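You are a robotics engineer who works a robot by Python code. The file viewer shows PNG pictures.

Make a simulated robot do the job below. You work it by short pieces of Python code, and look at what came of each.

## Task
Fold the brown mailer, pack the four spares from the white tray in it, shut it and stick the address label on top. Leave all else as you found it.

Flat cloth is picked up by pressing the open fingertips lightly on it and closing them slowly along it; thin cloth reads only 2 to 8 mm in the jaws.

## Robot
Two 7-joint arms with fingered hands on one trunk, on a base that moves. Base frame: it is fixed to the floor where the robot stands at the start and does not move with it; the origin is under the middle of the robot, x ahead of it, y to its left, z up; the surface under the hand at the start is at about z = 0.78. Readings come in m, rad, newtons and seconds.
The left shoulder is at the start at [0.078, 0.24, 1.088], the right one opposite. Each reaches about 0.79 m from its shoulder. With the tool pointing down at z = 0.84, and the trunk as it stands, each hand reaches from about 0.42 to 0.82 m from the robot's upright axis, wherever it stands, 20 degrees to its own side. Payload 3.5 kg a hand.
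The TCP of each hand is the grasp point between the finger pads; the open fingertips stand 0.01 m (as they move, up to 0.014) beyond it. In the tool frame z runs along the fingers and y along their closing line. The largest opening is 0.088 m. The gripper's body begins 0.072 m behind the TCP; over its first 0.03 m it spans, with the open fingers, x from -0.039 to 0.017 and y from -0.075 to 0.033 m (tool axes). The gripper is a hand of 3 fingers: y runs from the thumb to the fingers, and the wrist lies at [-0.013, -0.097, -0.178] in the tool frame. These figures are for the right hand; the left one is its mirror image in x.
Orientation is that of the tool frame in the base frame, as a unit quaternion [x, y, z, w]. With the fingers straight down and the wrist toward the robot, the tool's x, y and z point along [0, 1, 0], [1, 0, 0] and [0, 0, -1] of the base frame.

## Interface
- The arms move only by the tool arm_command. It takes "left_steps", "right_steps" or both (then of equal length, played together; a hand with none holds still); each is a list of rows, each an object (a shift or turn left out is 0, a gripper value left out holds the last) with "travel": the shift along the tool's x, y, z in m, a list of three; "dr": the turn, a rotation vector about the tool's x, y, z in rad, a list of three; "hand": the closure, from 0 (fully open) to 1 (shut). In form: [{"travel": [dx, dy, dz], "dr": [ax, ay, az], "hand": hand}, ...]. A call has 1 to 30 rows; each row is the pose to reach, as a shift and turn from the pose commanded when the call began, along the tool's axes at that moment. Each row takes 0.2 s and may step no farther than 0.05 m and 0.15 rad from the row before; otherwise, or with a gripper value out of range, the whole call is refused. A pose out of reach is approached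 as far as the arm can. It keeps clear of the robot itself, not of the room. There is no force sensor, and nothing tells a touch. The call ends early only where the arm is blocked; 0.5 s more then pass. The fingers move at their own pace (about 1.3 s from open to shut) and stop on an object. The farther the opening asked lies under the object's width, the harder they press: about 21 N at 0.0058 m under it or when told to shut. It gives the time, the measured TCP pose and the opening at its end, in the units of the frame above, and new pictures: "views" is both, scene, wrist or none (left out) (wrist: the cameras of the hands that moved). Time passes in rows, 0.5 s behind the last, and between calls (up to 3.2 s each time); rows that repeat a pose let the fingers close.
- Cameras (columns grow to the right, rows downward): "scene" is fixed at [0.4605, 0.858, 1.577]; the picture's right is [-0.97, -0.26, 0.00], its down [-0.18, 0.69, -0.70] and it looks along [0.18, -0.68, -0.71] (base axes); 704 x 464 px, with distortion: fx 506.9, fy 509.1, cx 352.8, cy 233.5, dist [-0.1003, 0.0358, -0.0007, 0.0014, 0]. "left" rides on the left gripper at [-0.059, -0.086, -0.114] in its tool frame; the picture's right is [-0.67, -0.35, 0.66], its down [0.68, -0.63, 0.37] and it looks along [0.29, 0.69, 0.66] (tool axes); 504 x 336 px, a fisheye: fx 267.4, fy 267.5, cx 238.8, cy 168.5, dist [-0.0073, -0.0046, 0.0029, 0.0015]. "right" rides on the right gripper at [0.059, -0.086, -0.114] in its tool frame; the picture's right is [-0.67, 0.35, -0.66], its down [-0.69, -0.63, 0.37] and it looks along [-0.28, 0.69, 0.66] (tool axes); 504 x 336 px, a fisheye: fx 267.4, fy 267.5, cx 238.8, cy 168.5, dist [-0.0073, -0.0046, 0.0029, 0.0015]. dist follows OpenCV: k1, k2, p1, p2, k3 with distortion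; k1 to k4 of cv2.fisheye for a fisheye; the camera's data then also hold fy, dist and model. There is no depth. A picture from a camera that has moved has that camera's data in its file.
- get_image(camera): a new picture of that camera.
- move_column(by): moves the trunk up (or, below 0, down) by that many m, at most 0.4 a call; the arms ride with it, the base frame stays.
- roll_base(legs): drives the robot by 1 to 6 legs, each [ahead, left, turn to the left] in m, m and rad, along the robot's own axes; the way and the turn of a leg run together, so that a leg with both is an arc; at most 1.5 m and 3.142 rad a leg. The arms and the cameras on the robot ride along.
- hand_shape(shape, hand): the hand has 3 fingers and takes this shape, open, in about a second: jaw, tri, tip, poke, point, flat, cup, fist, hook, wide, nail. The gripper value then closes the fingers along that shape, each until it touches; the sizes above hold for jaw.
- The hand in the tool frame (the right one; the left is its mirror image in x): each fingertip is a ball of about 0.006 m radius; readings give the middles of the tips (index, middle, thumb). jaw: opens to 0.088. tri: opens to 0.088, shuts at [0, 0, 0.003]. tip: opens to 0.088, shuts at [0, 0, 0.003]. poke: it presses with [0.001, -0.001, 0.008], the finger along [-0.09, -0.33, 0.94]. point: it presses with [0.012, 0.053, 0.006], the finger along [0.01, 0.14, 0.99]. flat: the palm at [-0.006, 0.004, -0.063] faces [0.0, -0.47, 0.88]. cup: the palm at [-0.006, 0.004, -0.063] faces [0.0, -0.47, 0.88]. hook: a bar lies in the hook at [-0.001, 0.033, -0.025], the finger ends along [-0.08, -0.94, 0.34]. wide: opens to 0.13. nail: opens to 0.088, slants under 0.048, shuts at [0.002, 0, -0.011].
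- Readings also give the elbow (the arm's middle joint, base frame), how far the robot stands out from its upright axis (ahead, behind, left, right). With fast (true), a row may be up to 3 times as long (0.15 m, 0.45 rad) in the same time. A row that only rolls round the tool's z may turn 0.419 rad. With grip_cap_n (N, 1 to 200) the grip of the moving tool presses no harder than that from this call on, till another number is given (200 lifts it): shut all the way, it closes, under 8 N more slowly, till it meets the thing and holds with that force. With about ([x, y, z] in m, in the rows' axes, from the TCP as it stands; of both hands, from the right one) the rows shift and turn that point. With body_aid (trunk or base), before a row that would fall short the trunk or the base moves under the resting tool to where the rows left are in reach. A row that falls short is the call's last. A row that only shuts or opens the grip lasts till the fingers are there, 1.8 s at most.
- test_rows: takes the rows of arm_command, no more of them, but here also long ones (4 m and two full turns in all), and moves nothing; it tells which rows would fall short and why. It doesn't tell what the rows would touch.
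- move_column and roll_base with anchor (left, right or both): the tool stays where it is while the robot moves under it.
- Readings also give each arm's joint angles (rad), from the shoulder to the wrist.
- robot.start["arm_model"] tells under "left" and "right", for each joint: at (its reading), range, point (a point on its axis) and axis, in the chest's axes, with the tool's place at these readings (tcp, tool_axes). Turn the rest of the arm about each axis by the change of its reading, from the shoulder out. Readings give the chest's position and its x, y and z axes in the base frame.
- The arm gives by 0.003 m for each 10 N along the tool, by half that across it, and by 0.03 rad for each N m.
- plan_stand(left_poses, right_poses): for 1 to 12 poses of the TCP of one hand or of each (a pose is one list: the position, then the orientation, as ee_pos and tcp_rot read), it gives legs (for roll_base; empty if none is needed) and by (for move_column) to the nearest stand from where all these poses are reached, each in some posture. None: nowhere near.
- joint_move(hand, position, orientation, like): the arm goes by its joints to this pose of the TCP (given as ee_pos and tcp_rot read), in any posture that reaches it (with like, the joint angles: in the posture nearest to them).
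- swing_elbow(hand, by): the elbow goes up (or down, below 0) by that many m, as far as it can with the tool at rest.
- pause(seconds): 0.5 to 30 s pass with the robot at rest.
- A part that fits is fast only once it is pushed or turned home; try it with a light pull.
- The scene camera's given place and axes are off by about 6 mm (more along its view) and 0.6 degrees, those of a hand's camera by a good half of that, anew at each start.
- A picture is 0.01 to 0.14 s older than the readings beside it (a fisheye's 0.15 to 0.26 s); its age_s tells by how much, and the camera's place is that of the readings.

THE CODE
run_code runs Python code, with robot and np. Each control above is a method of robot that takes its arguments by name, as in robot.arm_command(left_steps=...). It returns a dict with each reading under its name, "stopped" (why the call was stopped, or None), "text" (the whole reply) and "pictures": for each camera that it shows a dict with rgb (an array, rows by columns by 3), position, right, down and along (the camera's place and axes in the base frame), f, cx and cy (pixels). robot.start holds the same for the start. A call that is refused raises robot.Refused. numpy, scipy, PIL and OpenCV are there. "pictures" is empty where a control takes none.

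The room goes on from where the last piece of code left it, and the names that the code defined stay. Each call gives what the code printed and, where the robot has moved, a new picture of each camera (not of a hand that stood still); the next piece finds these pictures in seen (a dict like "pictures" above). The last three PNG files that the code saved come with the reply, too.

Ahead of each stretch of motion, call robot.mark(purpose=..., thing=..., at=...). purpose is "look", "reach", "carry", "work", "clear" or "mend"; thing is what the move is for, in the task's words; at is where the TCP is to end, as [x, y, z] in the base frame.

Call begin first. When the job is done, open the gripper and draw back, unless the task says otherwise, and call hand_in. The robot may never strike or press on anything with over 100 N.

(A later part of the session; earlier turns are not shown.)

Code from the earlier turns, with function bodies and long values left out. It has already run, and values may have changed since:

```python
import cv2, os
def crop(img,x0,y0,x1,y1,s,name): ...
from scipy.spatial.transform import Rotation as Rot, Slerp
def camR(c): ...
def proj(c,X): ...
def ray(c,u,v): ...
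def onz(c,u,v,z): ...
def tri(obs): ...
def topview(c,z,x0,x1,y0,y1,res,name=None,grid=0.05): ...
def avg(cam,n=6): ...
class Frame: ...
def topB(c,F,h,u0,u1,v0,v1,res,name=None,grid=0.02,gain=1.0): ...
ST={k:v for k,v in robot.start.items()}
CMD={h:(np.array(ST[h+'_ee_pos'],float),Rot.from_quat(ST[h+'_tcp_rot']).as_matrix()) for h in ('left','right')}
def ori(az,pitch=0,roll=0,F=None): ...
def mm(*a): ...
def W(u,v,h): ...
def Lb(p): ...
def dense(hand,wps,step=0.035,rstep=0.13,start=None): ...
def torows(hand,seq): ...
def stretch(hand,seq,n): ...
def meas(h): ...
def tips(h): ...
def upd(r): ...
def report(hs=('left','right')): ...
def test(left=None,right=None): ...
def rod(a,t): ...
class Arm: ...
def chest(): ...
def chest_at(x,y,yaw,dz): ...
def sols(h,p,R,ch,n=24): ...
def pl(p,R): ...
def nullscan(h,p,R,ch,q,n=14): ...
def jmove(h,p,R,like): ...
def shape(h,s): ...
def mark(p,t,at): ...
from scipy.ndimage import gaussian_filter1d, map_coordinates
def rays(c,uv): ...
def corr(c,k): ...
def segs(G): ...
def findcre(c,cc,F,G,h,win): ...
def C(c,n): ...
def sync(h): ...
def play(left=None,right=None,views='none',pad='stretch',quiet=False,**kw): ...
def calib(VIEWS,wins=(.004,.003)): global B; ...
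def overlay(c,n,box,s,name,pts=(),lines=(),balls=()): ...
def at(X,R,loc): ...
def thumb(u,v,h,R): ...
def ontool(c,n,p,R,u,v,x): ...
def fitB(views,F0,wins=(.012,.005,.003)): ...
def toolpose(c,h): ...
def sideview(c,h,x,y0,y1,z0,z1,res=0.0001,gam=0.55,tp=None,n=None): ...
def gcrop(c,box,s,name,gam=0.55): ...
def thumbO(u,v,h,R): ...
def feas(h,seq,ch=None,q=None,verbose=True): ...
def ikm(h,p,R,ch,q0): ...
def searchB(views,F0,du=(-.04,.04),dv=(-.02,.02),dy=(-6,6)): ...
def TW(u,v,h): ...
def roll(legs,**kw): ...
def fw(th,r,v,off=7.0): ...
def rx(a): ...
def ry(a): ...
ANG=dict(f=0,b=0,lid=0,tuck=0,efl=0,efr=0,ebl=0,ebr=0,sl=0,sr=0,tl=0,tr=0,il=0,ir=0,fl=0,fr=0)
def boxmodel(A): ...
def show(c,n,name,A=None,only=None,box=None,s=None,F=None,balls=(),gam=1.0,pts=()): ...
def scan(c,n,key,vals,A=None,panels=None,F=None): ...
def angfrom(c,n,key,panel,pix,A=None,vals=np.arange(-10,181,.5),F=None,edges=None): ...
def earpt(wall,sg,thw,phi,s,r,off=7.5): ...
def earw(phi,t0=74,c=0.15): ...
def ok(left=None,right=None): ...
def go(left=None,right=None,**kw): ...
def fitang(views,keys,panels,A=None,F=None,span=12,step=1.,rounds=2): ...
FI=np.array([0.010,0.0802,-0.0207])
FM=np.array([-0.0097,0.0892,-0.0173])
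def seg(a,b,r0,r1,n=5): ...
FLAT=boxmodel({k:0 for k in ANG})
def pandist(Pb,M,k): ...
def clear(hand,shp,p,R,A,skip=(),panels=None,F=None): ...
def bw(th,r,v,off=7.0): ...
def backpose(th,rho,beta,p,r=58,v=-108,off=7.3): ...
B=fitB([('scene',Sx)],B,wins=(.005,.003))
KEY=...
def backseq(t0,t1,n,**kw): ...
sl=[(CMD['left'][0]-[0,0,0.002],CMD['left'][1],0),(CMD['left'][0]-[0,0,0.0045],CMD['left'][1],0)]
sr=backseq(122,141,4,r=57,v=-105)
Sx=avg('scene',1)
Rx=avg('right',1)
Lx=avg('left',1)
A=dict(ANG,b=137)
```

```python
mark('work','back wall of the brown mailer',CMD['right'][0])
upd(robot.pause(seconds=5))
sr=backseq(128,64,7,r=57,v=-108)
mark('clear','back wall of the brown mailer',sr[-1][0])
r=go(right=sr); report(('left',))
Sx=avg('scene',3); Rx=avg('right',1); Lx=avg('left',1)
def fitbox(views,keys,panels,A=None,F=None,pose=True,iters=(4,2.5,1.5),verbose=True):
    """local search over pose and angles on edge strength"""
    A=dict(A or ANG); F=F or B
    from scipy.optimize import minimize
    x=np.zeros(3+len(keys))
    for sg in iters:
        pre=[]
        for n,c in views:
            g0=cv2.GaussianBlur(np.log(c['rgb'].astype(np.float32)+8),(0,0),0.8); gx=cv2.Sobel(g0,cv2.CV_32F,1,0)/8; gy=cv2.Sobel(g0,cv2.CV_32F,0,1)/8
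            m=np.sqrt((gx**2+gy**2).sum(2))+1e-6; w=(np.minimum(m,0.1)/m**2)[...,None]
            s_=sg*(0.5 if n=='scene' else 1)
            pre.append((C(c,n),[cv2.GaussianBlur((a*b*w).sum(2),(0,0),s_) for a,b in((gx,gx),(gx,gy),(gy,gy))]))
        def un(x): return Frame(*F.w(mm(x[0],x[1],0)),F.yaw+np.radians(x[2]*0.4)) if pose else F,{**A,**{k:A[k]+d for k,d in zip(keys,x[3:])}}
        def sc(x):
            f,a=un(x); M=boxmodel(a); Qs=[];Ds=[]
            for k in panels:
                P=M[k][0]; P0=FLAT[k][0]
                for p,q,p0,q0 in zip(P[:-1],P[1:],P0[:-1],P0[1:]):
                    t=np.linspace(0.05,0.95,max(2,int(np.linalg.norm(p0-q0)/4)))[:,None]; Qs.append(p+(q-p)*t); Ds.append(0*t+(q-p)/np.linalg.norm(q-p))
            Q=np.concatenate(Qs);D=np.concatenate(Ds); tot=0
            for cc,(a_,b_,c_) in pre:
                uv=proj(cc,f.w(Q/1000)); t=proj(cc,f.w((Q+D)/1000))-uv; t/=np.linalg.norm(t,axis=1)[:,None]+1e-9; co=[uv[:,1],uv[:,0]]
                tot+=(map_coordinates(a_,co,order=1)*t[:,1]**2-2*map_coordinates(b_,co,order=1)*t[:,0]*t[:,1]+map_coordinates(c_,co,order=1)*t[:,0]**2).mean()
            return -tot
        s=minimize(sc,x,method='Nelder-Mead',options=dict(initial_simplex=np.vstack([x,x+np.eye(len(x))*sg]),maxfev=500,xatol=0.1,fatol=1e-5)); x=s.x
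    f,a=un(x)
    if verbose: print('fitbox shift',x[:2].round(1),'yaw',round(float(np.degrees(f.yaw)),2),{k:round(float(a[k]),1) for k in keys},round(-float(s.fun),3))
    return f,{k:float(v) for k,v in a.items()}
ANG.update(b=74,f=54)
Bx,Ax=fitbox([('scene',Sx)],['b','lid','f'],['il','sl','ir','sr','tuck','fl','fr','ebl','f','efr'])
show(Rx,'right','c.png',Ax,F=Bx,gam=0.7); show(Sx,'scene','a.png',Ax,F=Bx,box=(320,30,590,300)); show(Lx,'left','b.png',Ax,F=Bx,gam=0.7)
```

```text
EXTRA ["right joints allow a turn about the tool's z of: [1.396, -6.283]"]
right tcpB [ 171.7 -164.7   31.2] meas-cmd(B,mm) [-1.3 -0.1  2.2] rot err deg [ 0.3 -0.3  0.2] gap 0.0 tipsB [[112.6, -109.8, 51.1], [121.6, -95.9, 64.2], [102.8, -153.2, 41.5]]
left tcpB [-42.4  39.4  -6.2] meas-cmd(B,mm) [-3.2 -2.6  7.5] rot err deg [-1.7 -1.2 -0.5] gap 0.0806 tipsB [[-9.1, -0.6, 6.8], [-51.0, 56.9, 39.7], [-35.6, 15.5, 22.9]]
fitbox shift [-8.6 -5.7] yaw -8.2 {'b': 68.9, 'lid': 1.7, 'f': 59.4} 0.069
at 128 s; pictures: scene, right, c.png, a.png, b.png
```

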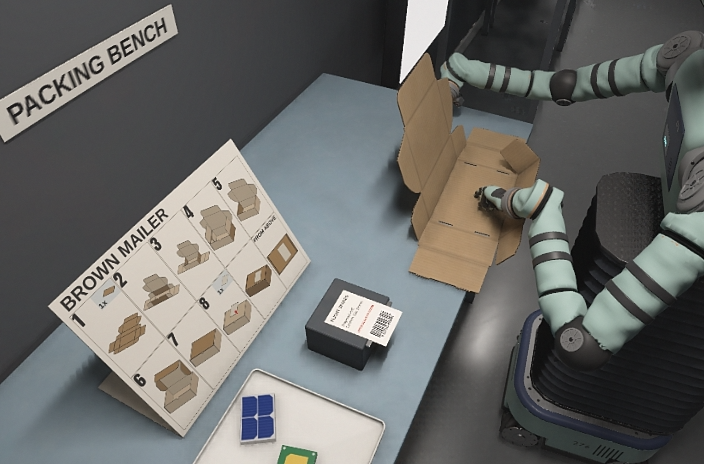

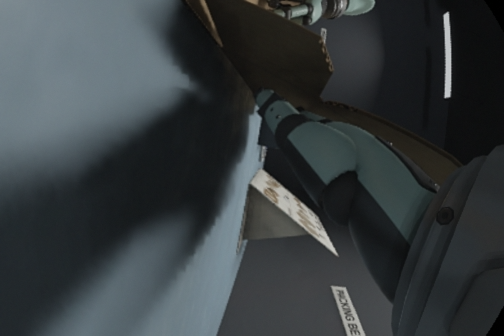

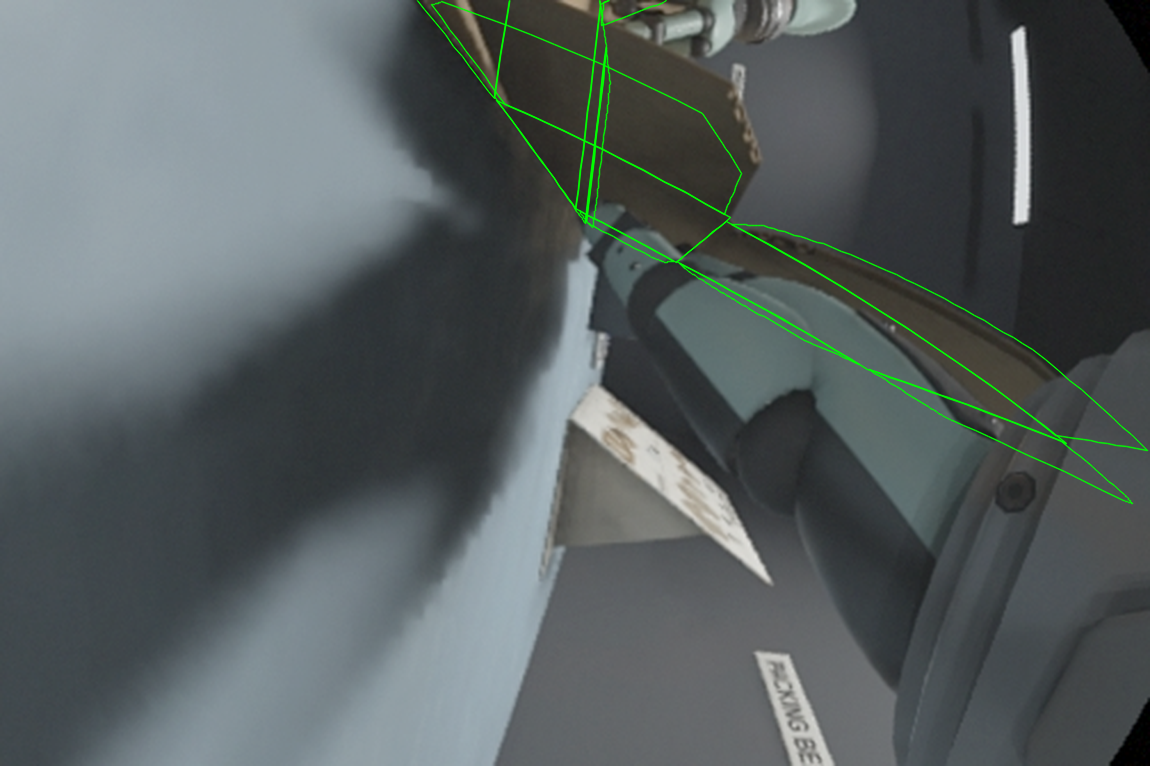

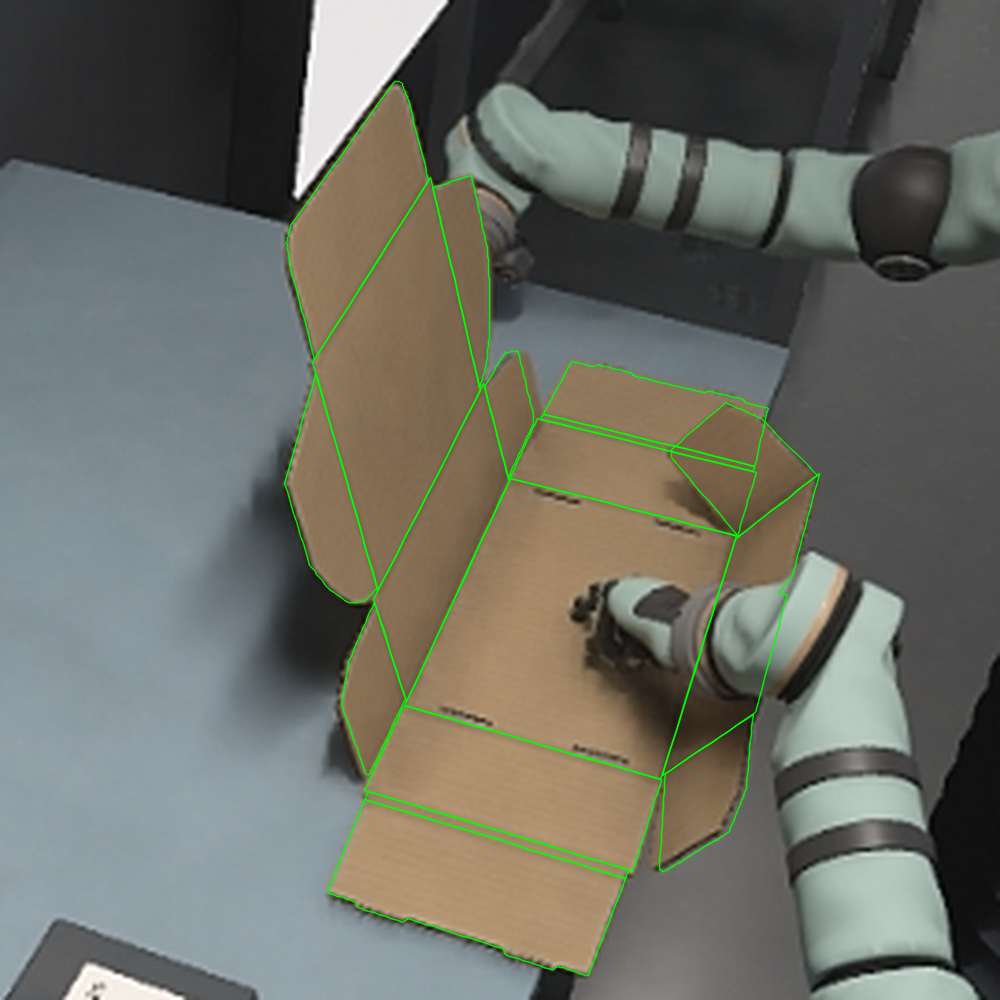

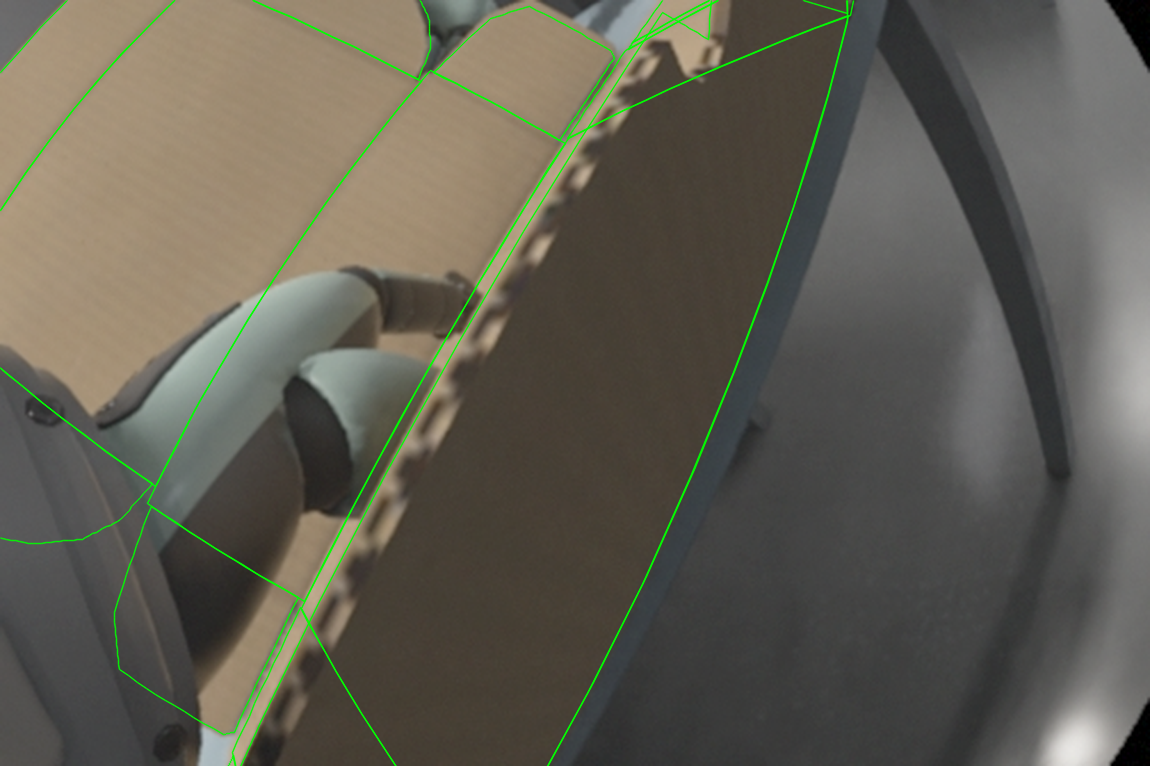

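```python
B=Bx; ANG.update(Ax); ANG.update(ebr=8,lid=1)
def earframe(wall,sg,thw,phi):
    a=np.radians(thw); p=np.radians(phi); d=np.array([wall*np.cos(a),0,np.sin(a)]); n=np.array([-wall*np.sin(a),0,np.cos(a)]); vv=np.array([0,sg,0.])
    return B.R@d,B.R@(np.cos(p)*vv+np.sin(p)*n),B.R@(-np.cos(p)*n+np.sin(p)*vv)
def touch(X,o,R,tipsl):
    """put the mean of the tips over X, the deepest tip at X's offset"""
    tl=np.array(tipsl); m=tl.mean(0); dd=((tl-m)@R.T)@o
    return X-R@m-dd.min()*o
def mixR(Ra,Rb,t): return Ra@Rot.from_rotvec(Rot.from_matrix(Ra.T@Rb).as_rotvec()*np.clip(t,0,1)).as_matrix()
Ra=CMD['right'][1]; Rb=ori(85,5); Rc=ori(72,0)
cor=B.R@mm(1.5,0,-1.5)
wp=[(touch(earpt(1,-1,69,0,52,50,12),earframe(1,-1,69,0)[2],Ra,[FI,FM])+cor,Ra,0,0.035)]; chk=[0]
for phi,r_ in[(14,50),(27,50),(40,50),(53,50),(66,49),(79,47),(92,44),(104,39),(115,33),(125,28),(134,24),(142,21)]:
    R=mixR(Ra,Rb,phi/92) if phi<=92 else mixR(Rb,Rc,(phi-92)/50)
    wp.append((touch(earpt(1,-1,69,phi,52+7*phi/142,r_,7.3),earframe(1,-1,69,phi)[2],R,[FI,FM])+cor,R,0)); chk.append(phi)
for w,phi in zip(wp,chk): print(phi,{k:v for k,v in clear('right','flat',w[0],w[1],dict(ANG,ebr=phi)).items() if v[0]<15})
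s=dense('right',wp,rstep=0.148); feas('right',s); print(len(s),ok(right=s))
```

```text
0 {'cam': (12, 'table'), 'index': (7, 'ebr'), 'middle': (10, 'ebr')}
14 {'index': (2, 'ebr'), 'middle': (5, 'ebr')}
27 {'index': (2, 'ebr'), 'middle': (4, 'ebr')}
40 {'index': (1, 'ebr'), 'middle': (3, 'ebr')}
53 {'index': (2, 'ebr'), 'middle': (1, 'ebr')}
66 {'index': (4, 'ebr'), 'middle': (1, 'ebr')}
79 {'index': (6, 'ebr'), 'middle': (0, 'ebr')}
92 {'index': (8, 'ebr'), 'middle': (0, 'ebr')}
104 {'index': (11, 'ebr'), 'middle': (0, 'ebr')}
115 {'index': (13, 'ebr'), 'middle': (-1, 'ebr')}
125 {'index': (14, 'ebr'), 'middle': (-1, 'ebr')}
134 {'middle': (-1, 'ebr')}
142 {'middle': (-1, 'ebr')}
  err 0.0 mm margin (np.float64(0.57), np.int64(4)) q [ 0.67  0.93 -0.51  1.94  1.71 -1.4  -0.03] elbow [ 0.15 -0.52  0.93]
16 True
at 128 s; pictures: scene
```

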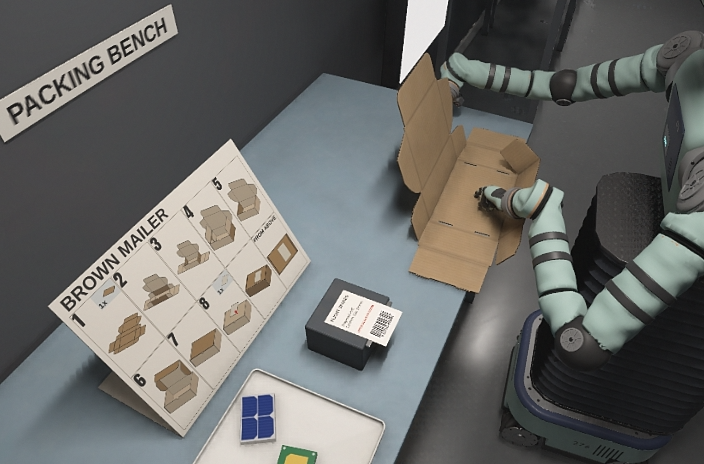

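```python
wp[0]=(wp[0][0]+np.array([0,0,0.004]),)+wp[0][1:]
s=dense('right',wp,rstep=0.148)
mark('work','back right ear of the brown mailer',s[-1][0])
r=go(right=s,left=[(CMD['left'][0]+[0,0,0.002],CMD['left'][1],0)],pad='hold'); print(ST['right_fingertips'])
Sx=avg('scene',2); Rx=avg('right',1); Lx=avg('left',1)
Bx,Ax=fitbox([('scene',Sx)],['b','ebr'],['il','sl','tuck','fl','fr','ebl','ebr','f','efr'],A=dict(ANG,ebr=138,b=67))
show(Rx,'right','c.png',Ax,F=Bx,gam=0.7,only=['b','ebr','base','efr','f']); show(Sx,'scene','a.png',Ax,F=Bx,box=(380,70,560,250)); show(Lx,'left','b.png',Ax,F=Bx,gam=0.7,only=['b','ebr','base'])
```

```text
EXTRA ["left joints allow a turn about the tool's z of: [5.061, -1.222]", "right joints allow a turn about the tool's z of: [1.745, -4.189]"]
left tcpB [-34.3  44.   -5. ] meas-cmd(B,mm) [-1.5 -2.3  6.7] rot err deg [-1.2 -1.1 -0.3] gap 0.0806 tipsB [[-0.2, 5.1, 6.4], [-43.5, 60.6, 41.1], [-26.3, 20.2, 23.9]]
right tcpB [  12.9 -162.4   18.3] meas-cmd(B,mm) [-3.2  1.8  0.5] rot err deg [ 0.3 -0.1 -0.1] gap 0.0804 tipsB [[28.3, -82.2, 39.9], [47.4, -82.4, 32.8], [-4.9, -107.4, 58.8]]
[[0.0103, 0.0812, -0.0211], [-0.0079, 0.0869, -0.0139], [0.034, 0.047, -0.0402]]
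fitbox shift [0.3 0.1] yaw -8.17 {'b': 69.2, 'ebr': 142.6} 0.077
at 131 s; pictures: scene, right, c.png, a.png, b.png
```

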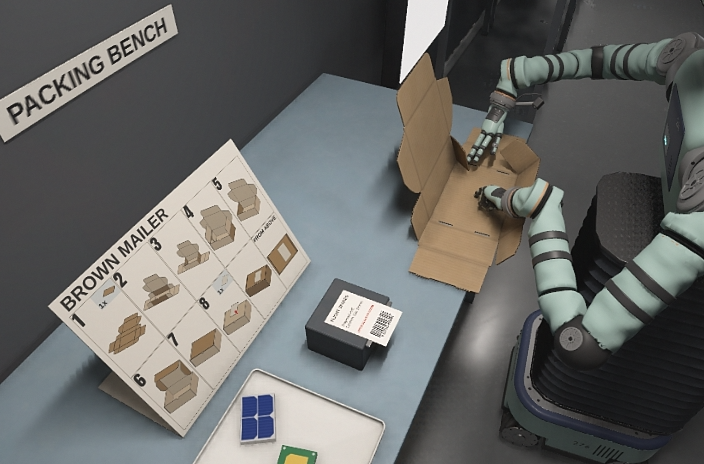

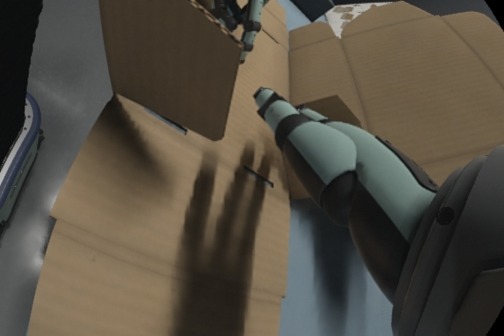

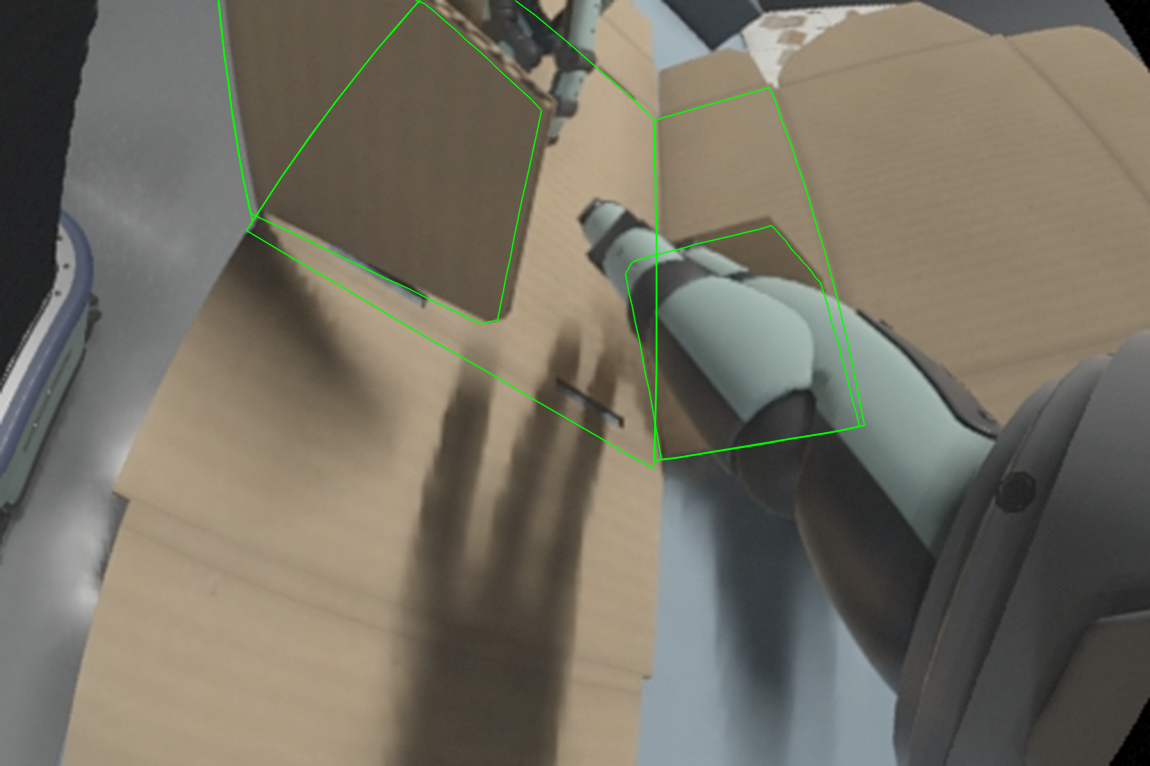

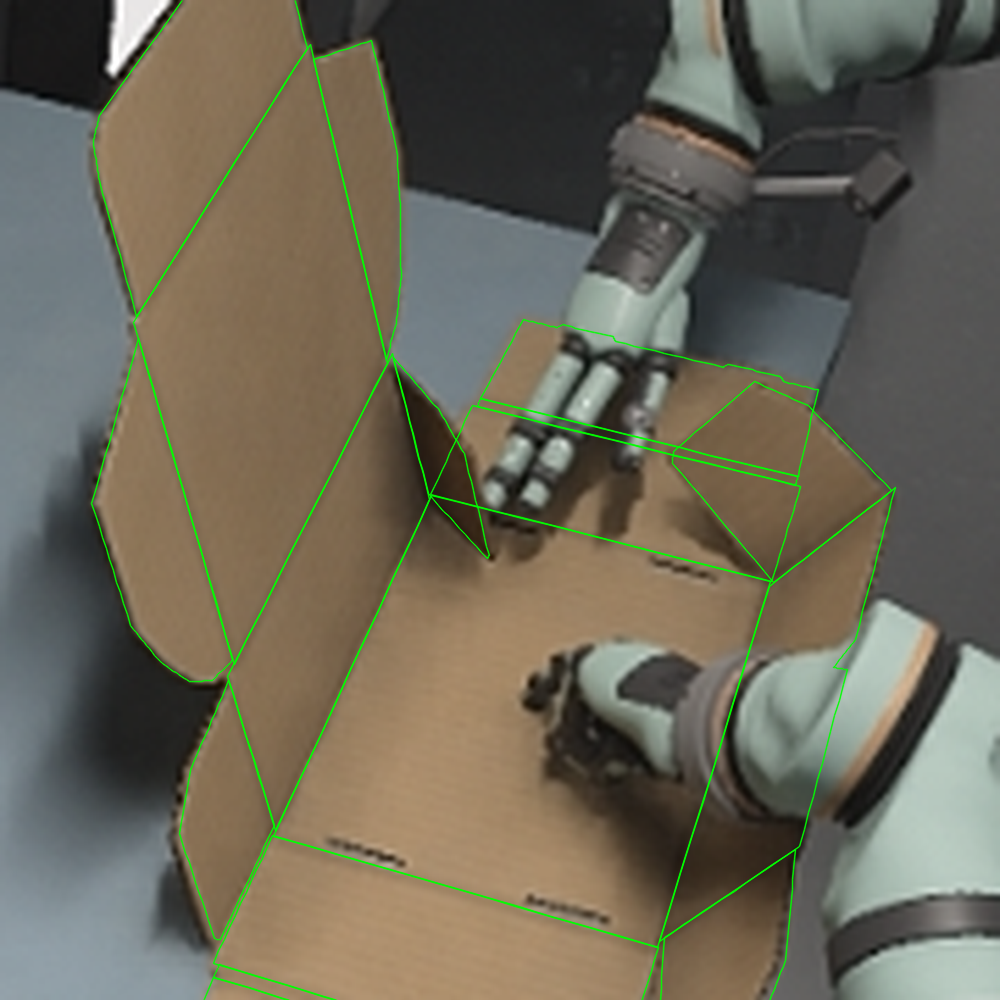

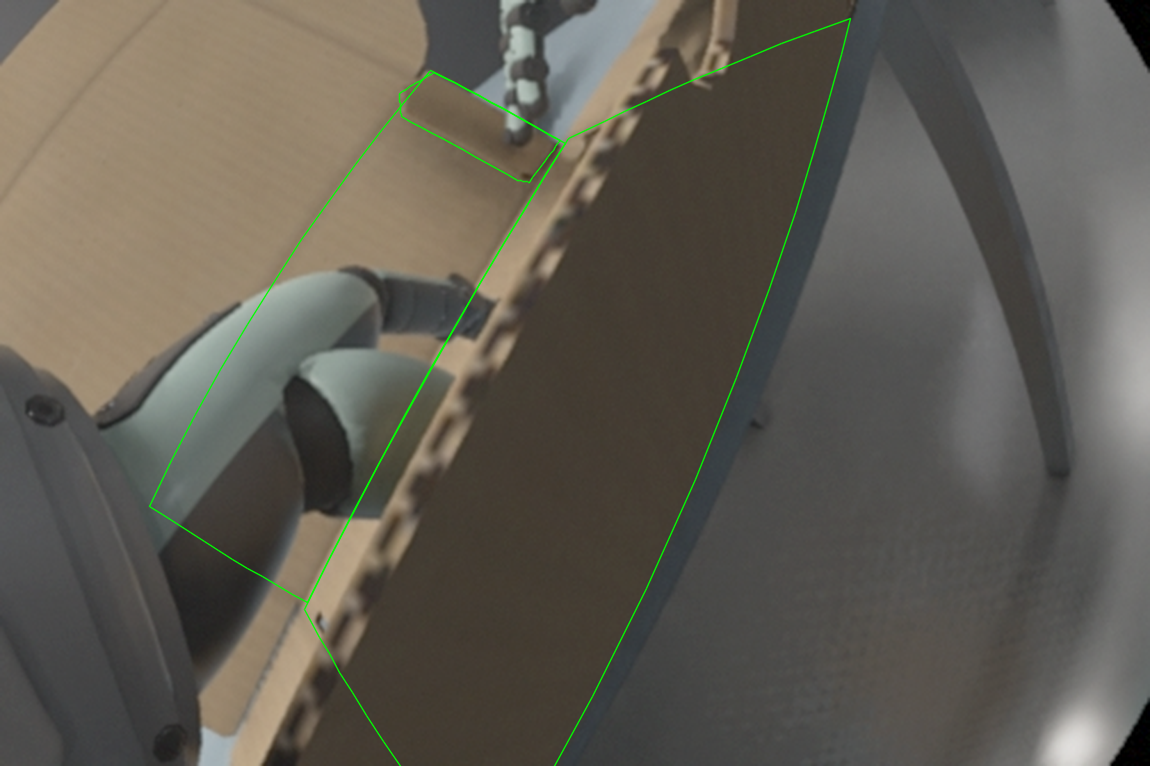

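```python
Rc=ori(70,-4)
wp=[(touch(earpt(1,-1,69,phi,59,r_,7.3),earframe(1,-1,69,phi)[2],Rc,[FI,FM])+B.R@mm(3,-1,-1),Rc,0) for phi,r_ in[(150,18),(158,15),(164,13),(169,12)]]
for w,phi in zip(wp,(150,158,164,169)): print(phi,{k:v for k,v in clear('right','flat',w[0],w[1],dict(ANG,ebr=phi)).items() if v[0]<15})
s=dense('right',wp); mark('work','back right ear of the brown mailer',s[-1][0])
r=go(right=s); print(ST['right_fingertips'])
Sx=avg('scene',2); Rx=avg('right',1); Lx=avg('left',1)
Bx,Ax=fitbox([('scene',Sx)],['b','ebr'],['il','sl','tuck','fl','fr','ebl','ebr','f','efr'],A=dict(ANG,ebr=160,b=66))
show(Rx,'right','c.png',Ax,F=Bx,gam=0.7,only=['b','ebr','base','efr','f']); show(Sx,'scene','a.png',Ax,F=Bx,box=(380,70,560,250)); show(Lx,'left','b.png',Ax,F=Bx,gam=0.7,only=['b','ebr','base'])
```

```text
150 {'middle': (-2, 'ebr')}
158 {'middle': (-3, 'ebr')}
164 {'middle': (-3, 'ebr')}
169 {'middle': (-3, 'ebr')}
EXTRA ["right joints allow a turn about the tool's z of: [1.745, -4.189]"]
right tcpB [  28.6 -146.6    8.4] meas-cmd(B,mm) [-1.6  0.6 -0.1] rot err deg [ 0.1  0.  -0.2] gap 0.0804 tipsB [[47.4, -65.7, 23.9], [69.2, -62.0, 24.4], [13.8, -88.3, 45.3]]
[[0.0103, 0.0812, -0.0211], [-0.0089, 0.0921, -0.0224], [0.034, 0.047, -0.0402]]
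fitbox shift [0.2 0.3] yaw -8.15 {'b': 61.7, 'ebr': 177.8} 0.075
at 132 s; pictures: scene, right, left, c.png, a.png, b.png
```

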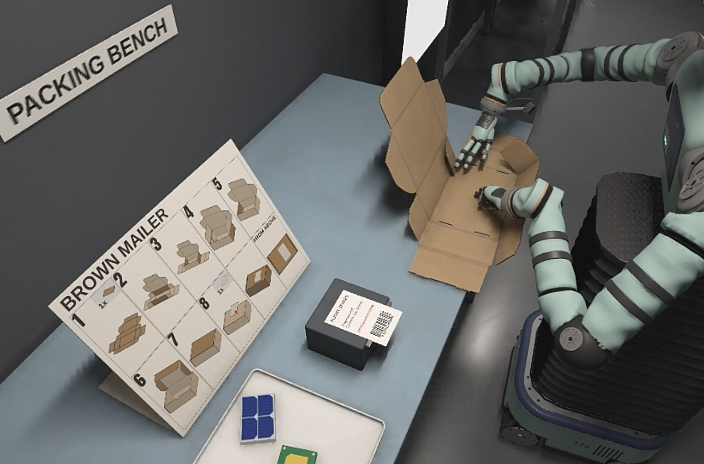

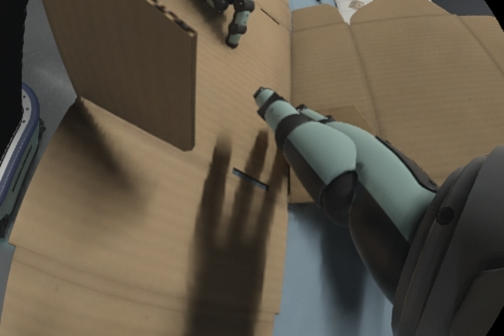

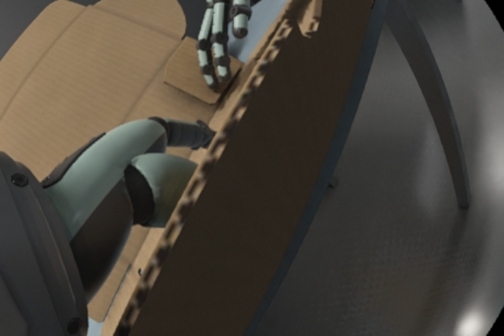

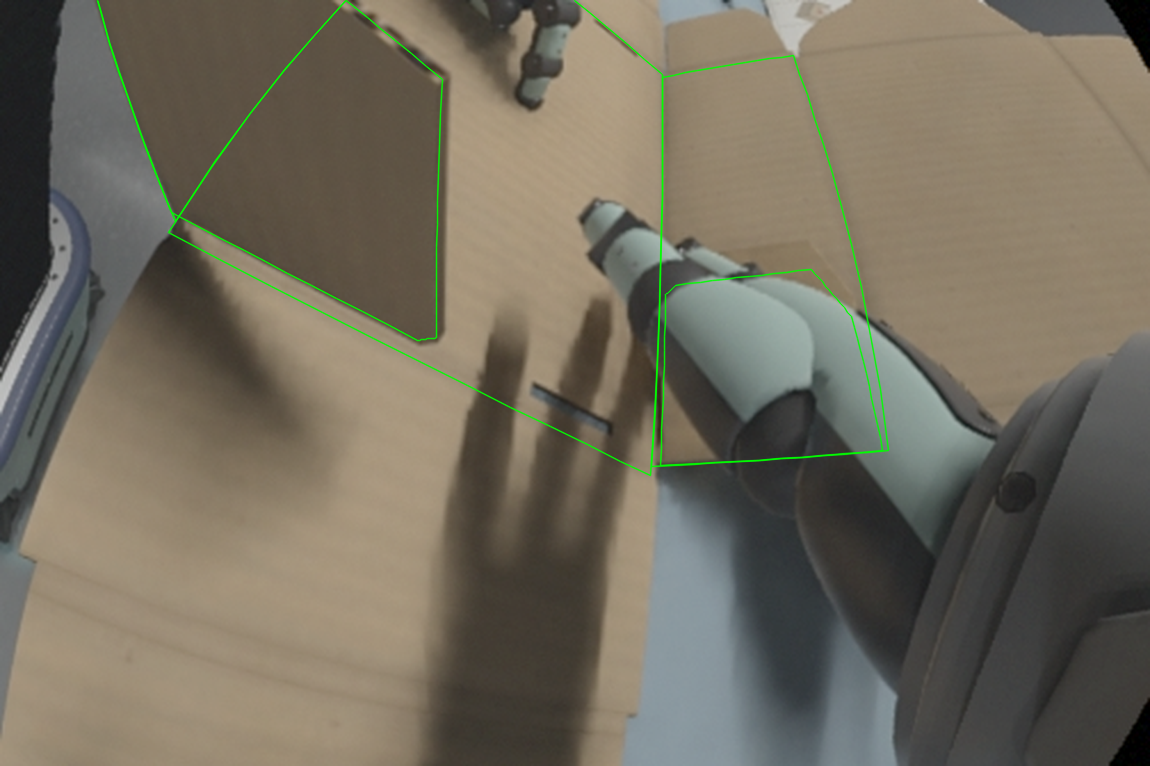

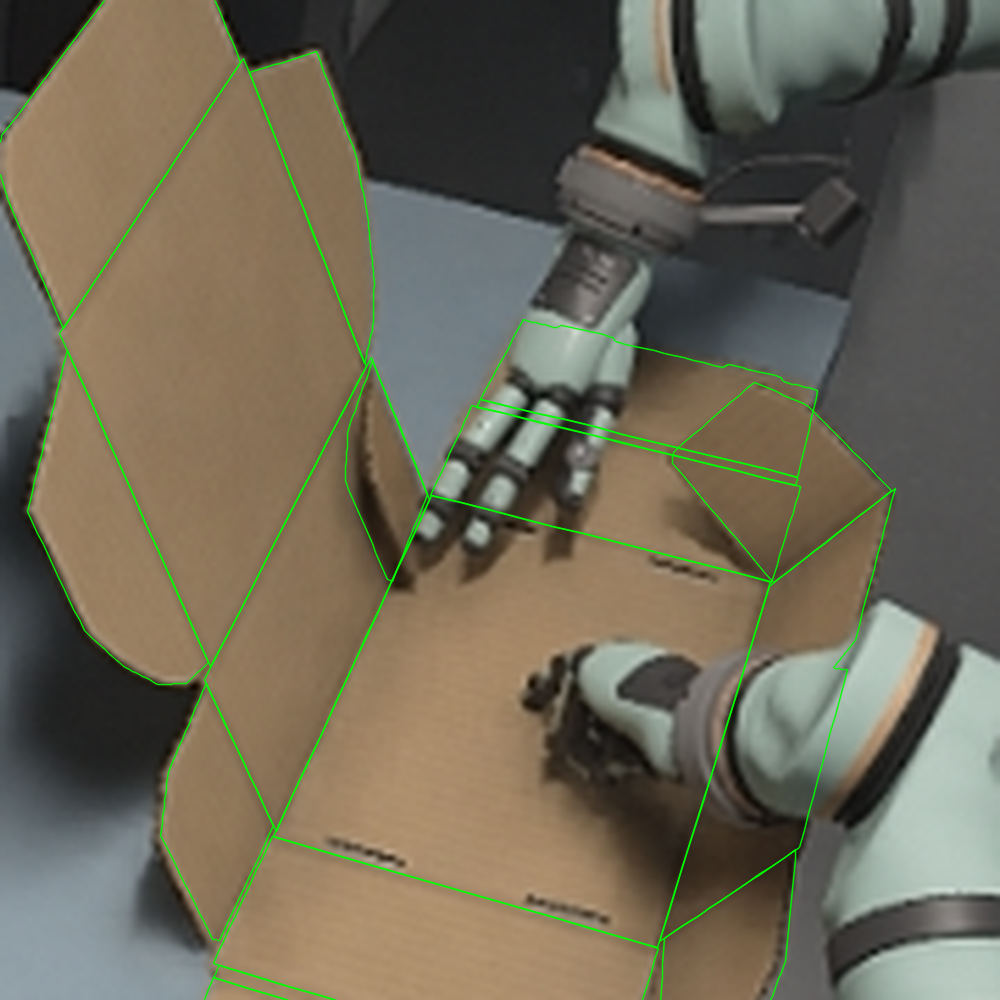

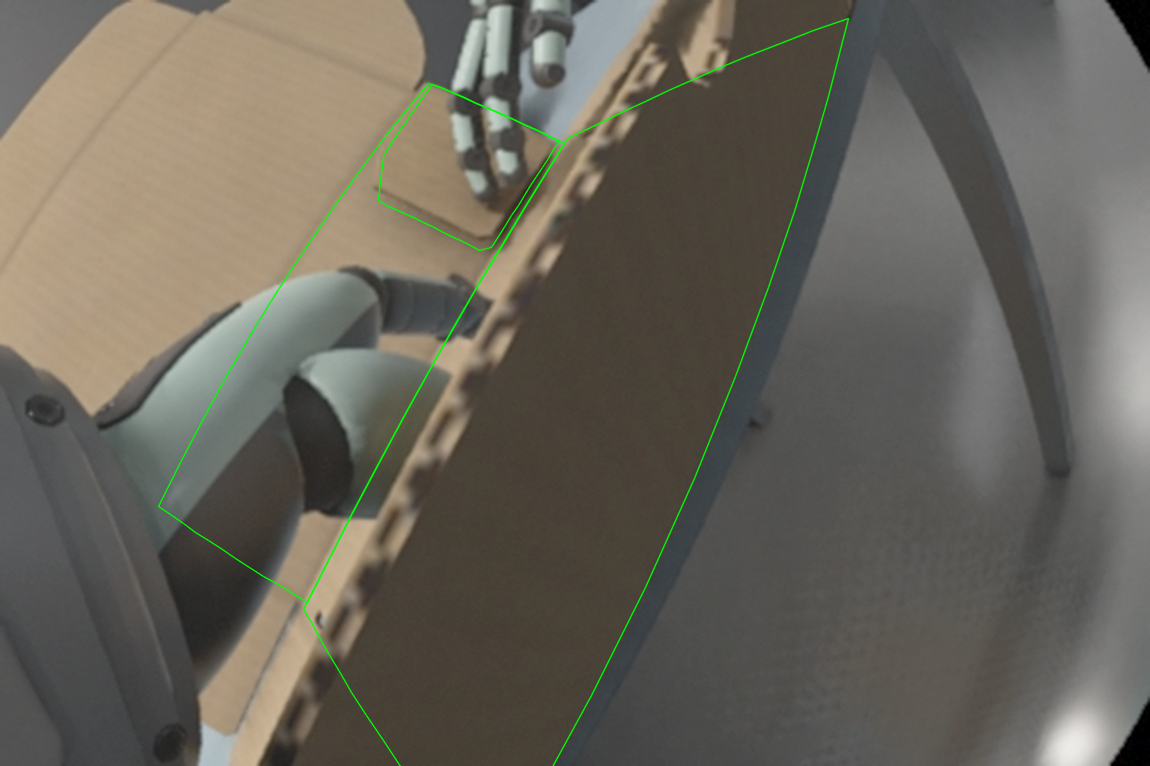

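```python
wp=[]
for phi,r_,off in[(155,16,7.3),(140,18,7.3),(125,20,7.3),(110,22,7.3),(95,24,7.3),(82,26,8),(72,28,12)]:
    R=mixR(Rc,ori(92,-4),(169-phi)/97); wp.append((touch(earpt(1,-1,63,phi,59,r_,off),earframe(1,-1,63,phi)[2],R,[FI,FM]),R,0))
print([{k:v for k,v in clear('right','flat',w[0],w[1],dict(ANG,b=63,ebr=85)).items() if v[0]<10 and v[1]!='ebr'} for w in wp])
s=dense('right',wp); mark('clear','back right ear of the brown mailer',s[-1][0])
r=go(right=s)
Sx=avg('scene',2); Rx=avg('right',2); Lx=avg('left',1)
Bx,Ax=fitbox([('scene',Sx),('right',Rx)],['b','ebr','f','efr'],['il','sl','tuck','fl','fr','ebl','ebr','f','efr'],A=dict(ANG,ebr=84,b=63),pose=False)
show(Rx,'right','c.png',Ax,F=Bx,gam=0.7,only=['b','ebr','base','efr','f']); show(Sx,'scene','a.png',Ax,F=Bx,box=(380,70,560,250)); show(Lx,'left','b.png',Ax,F=Bx,gam=0.7,only=['b','ebr','base'])
```

```text
[{}, {}, {}, {}, {}, {}, {}]
EXTRA ["right joints allow a turn about the tool's z of: [2.269, -3.665]"]
right tcpB [  46.4 -235.4   37.6] meas-cmd(B,mm) [-2.3  1.5  1.1] rot err deg [ 0.3 -0.1 -0.1] gap 0.0804 tipsB [[33.4, -153.4, 53.4], [54.0, -145.6, 48.2], [10.7, -187.0, 74.7]]
fitbox shift [1.4 4.2] yaw -8.2 {'b': 62.1, 'ebr': 87.1, 'f': 60.1, 'efr': 74.5} 0.11
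at 134 s; pictures: scene, right, c.png, a.png, b.png
```

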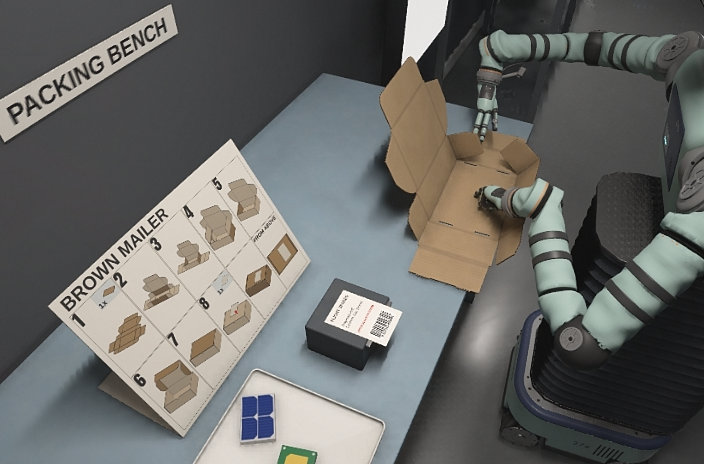

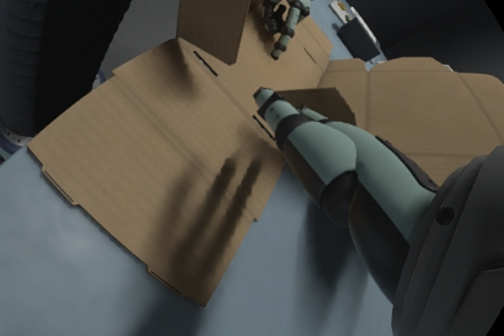

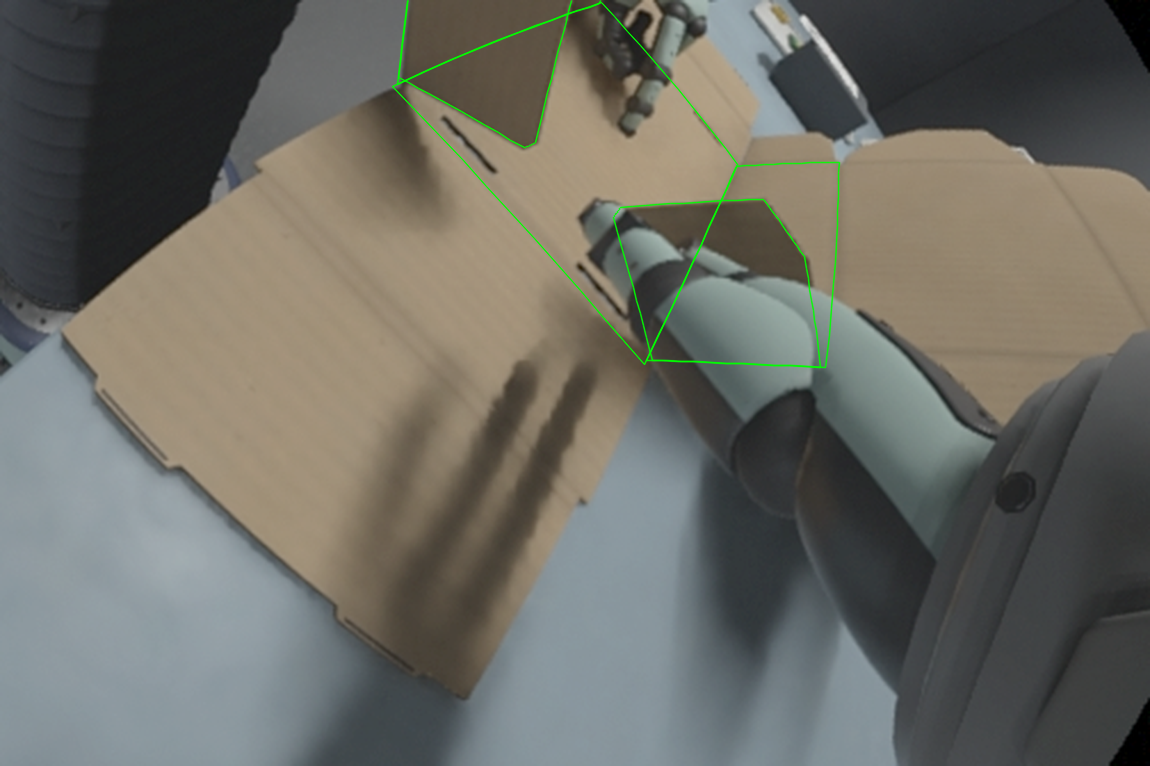

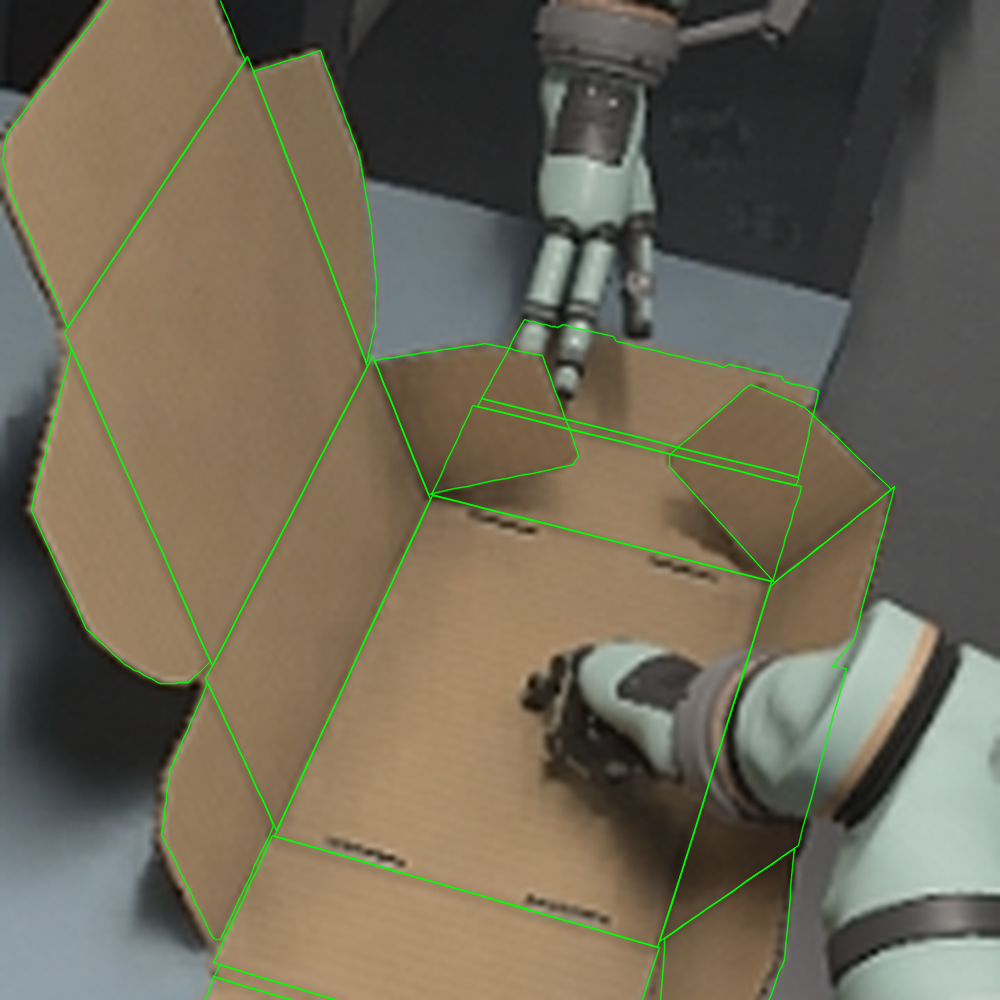

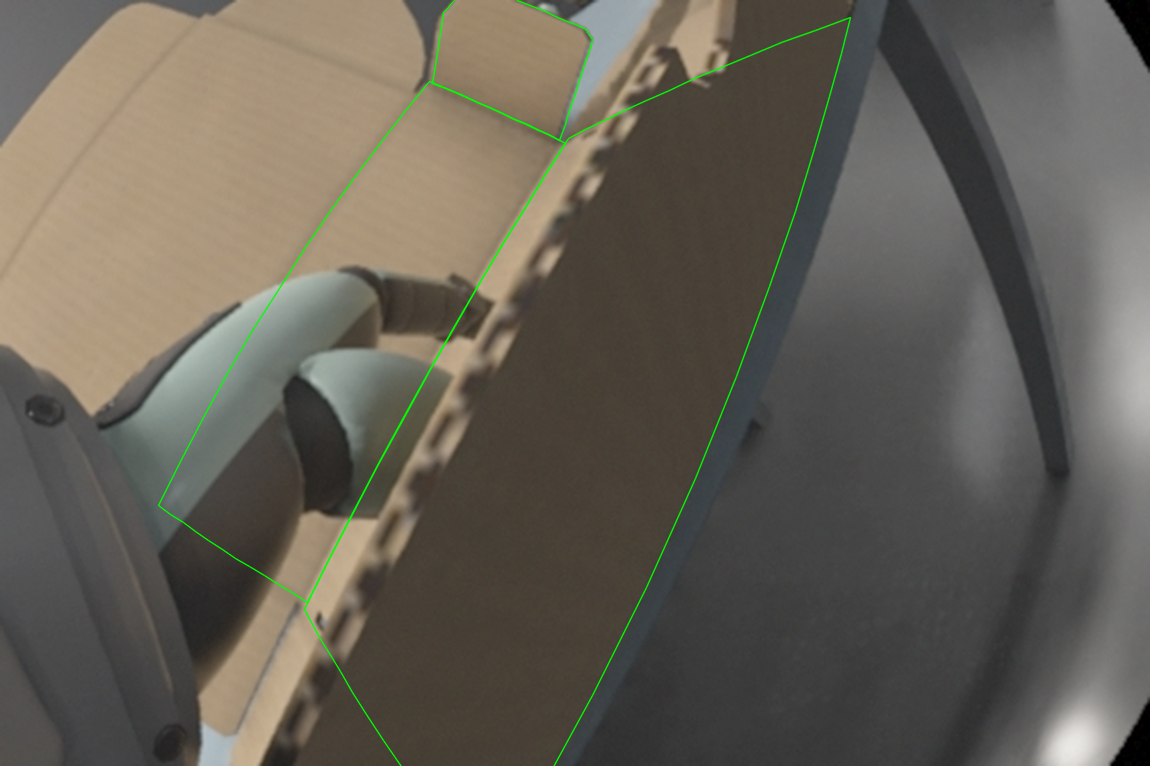

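```python
ANG.update(b=62,ebr=87,f=60,efr=74)
Ra=ori(95,-4); Rb=ori(115,-6)
ph=[(72,36,13),(84,35,7.3),(98,33,7.3),(112,30,7.3),(126,26,7.3),(139,21,7.3),(150,17,7.3),(159,14,7.3),(166,12,7.3),(171,11,7.3)]
wp=[]
for phi,r_,off in ph:
    R=mixR(Ra,Rb,(phi-72)/90); th=60-4*max(0,phi-140)/31
    wp.append((touch(earpt(-1,-1,th,phi,52 if phi<130 else 54,r_,off),earframe(-1,-1,th,phi)[2],R,[FI,FM])+B.R@mm(1,-1,-0.5),R,0))
    print(phi,{k:v for k,v in clear('right','flat',wp[-1][0],R,dict(ANG,f=th,efr=max(74,phi))).items() if v[0]<12})
s=dense('right',wp); feas('right',s); print(ok(right=s))
print([{k:v for k,v in clear('right','flat',w[0],w[1],ANG).items() if v[0]<6} for w in s[:4]])
```

```text
72 {'middle': (8, 'efr')}
84 {'middle': (1, 'efr')}
98 {'index': (11, 'efr'), 'middle': (1, 'efr')}
112 {'index': (9, 'efr'), 'middle': (1, 'efr')}
126 {'index': (5, 'efr'), 'middle': (1, 'efr')}
139 {'index': (2, 'efr'), 'middle': (1, 'efr')}
150 {'index': (1, 'efr'), 'middle': (2, 'efr')}
159 {'index': (1, 'efr'), 'middle': (4, 'efr')}
166 {'index': (1, 'efr'), 'middle': (6, 'efr')}
171 {'index': (1, 'efr'), 'middle': (7, 'efr'), 'thumb': (10, 'efr')}
  err 0.0 mm margin (np.float64(0.45), np.int64(4)) q [ 0.97  0.99 -0.88  1.89  2.1  -1.53 -0.58] elbow [ 0.2  -0.51  0.98]
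True
[{}, {}, {}, {'index': (5, 'efr'), 'middle': (-5, 'efr')}]
at 134 s; pictures: scene
```

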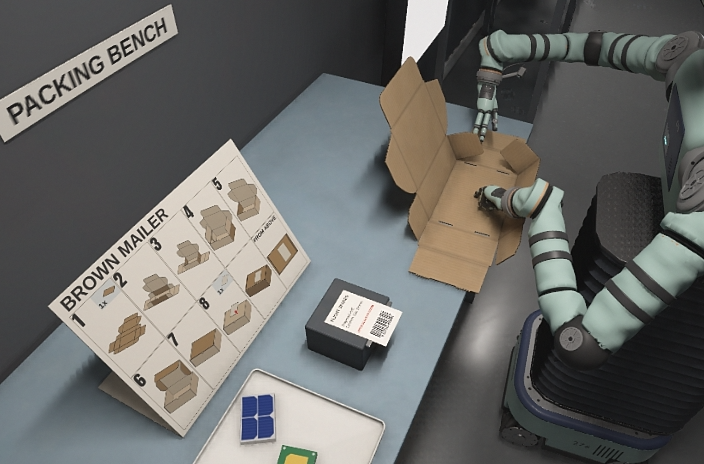

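```python
mark('work','front right ear of the brown mailer',s[-1][0])
r=go(right=s)
Sx=avg('scene',1); Rx=avg('right',1)
_,Ax=fitbox([('scene',Sx),('right',Rx)],['f','efr'],['f','efr'],A=dict(ANG,efr=168,f=55),pose=False)
show(Rx,'right','b.png',Ax,gam=0.7,only=['base','efr','f'])
th=Ax['f']; wp=[]
for phi,r_,off in[(158,14,7.3),(143,18,7.3),(128,21,7.3),(113,24,7.3),(98,27,7.3),(86,30,8),(76,33,13)]:
    R=mixR(Rb,Ra,(171-phi)/95); wp.append((touch(earpt(-1,-1,th,phi,53,r_,off),earframe(-1,-1,th,phi)[2],R,[FI,FM]),R,0))
s=dense('right',wp); mark('clear','front right ear of the brown mailer',s[-1][0])
r=go(right=s)
Sx=avg('scene',2); Rx=avg('right',2)
_,Ax=fitbox([('scene',Sx),('right',Rx)],['f','efr'],['f','efr'],A=dict(ANG,efr=87,f=th),pose=False)
show(Rx,'right','c.png',Ax,gam=0.7,only=['b','ebr','base','efr','f']); show(Sx,'scene','a.png',Ax,box=(380,70,560,300))
```

```text
EXTRA ["right joints allow a turn about the tool's z of: [2.967, -3.665]"]
right tcpB [ -33.8 -147.6   11.6] meas-cmd(B,mm) [-1.9 -0.2  1.4] rot err deg [ 0.1 -0.  -0.3] gap 0.0804 tipsB [[-76.7, -76.1, 23.8], [-63.9, -61.6, 19.4], [-86.0, -115.6, 46.7]]
fitbox shift [ 0.7 -0.7] yaw -8.2 {'f': 58.2, 'efr': 169.9} 0.116
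EXTRA ["right joints allow a turn about the tool's z of: [1.396, -3.84]"]
right tcpB [ -51.5 -238.4   40.1] meas-cmd(B,mm) [-2.3 -0.9 -0.5] rot err deg [-0.  -0.  -0.2] gap 0.0804 tipsB [[-69.0, -157.1, 55.6], [-50.4, -147.6, 50.9], [-89.5, -191.7, 76.9]]
fitbox shift [-0.3  4.5] yaw -8.2 {'f': 58.3, 'efr': 92.2} 0.123
at 139 s; pictures: scene, right, left, b.png, c.png, a.png
```

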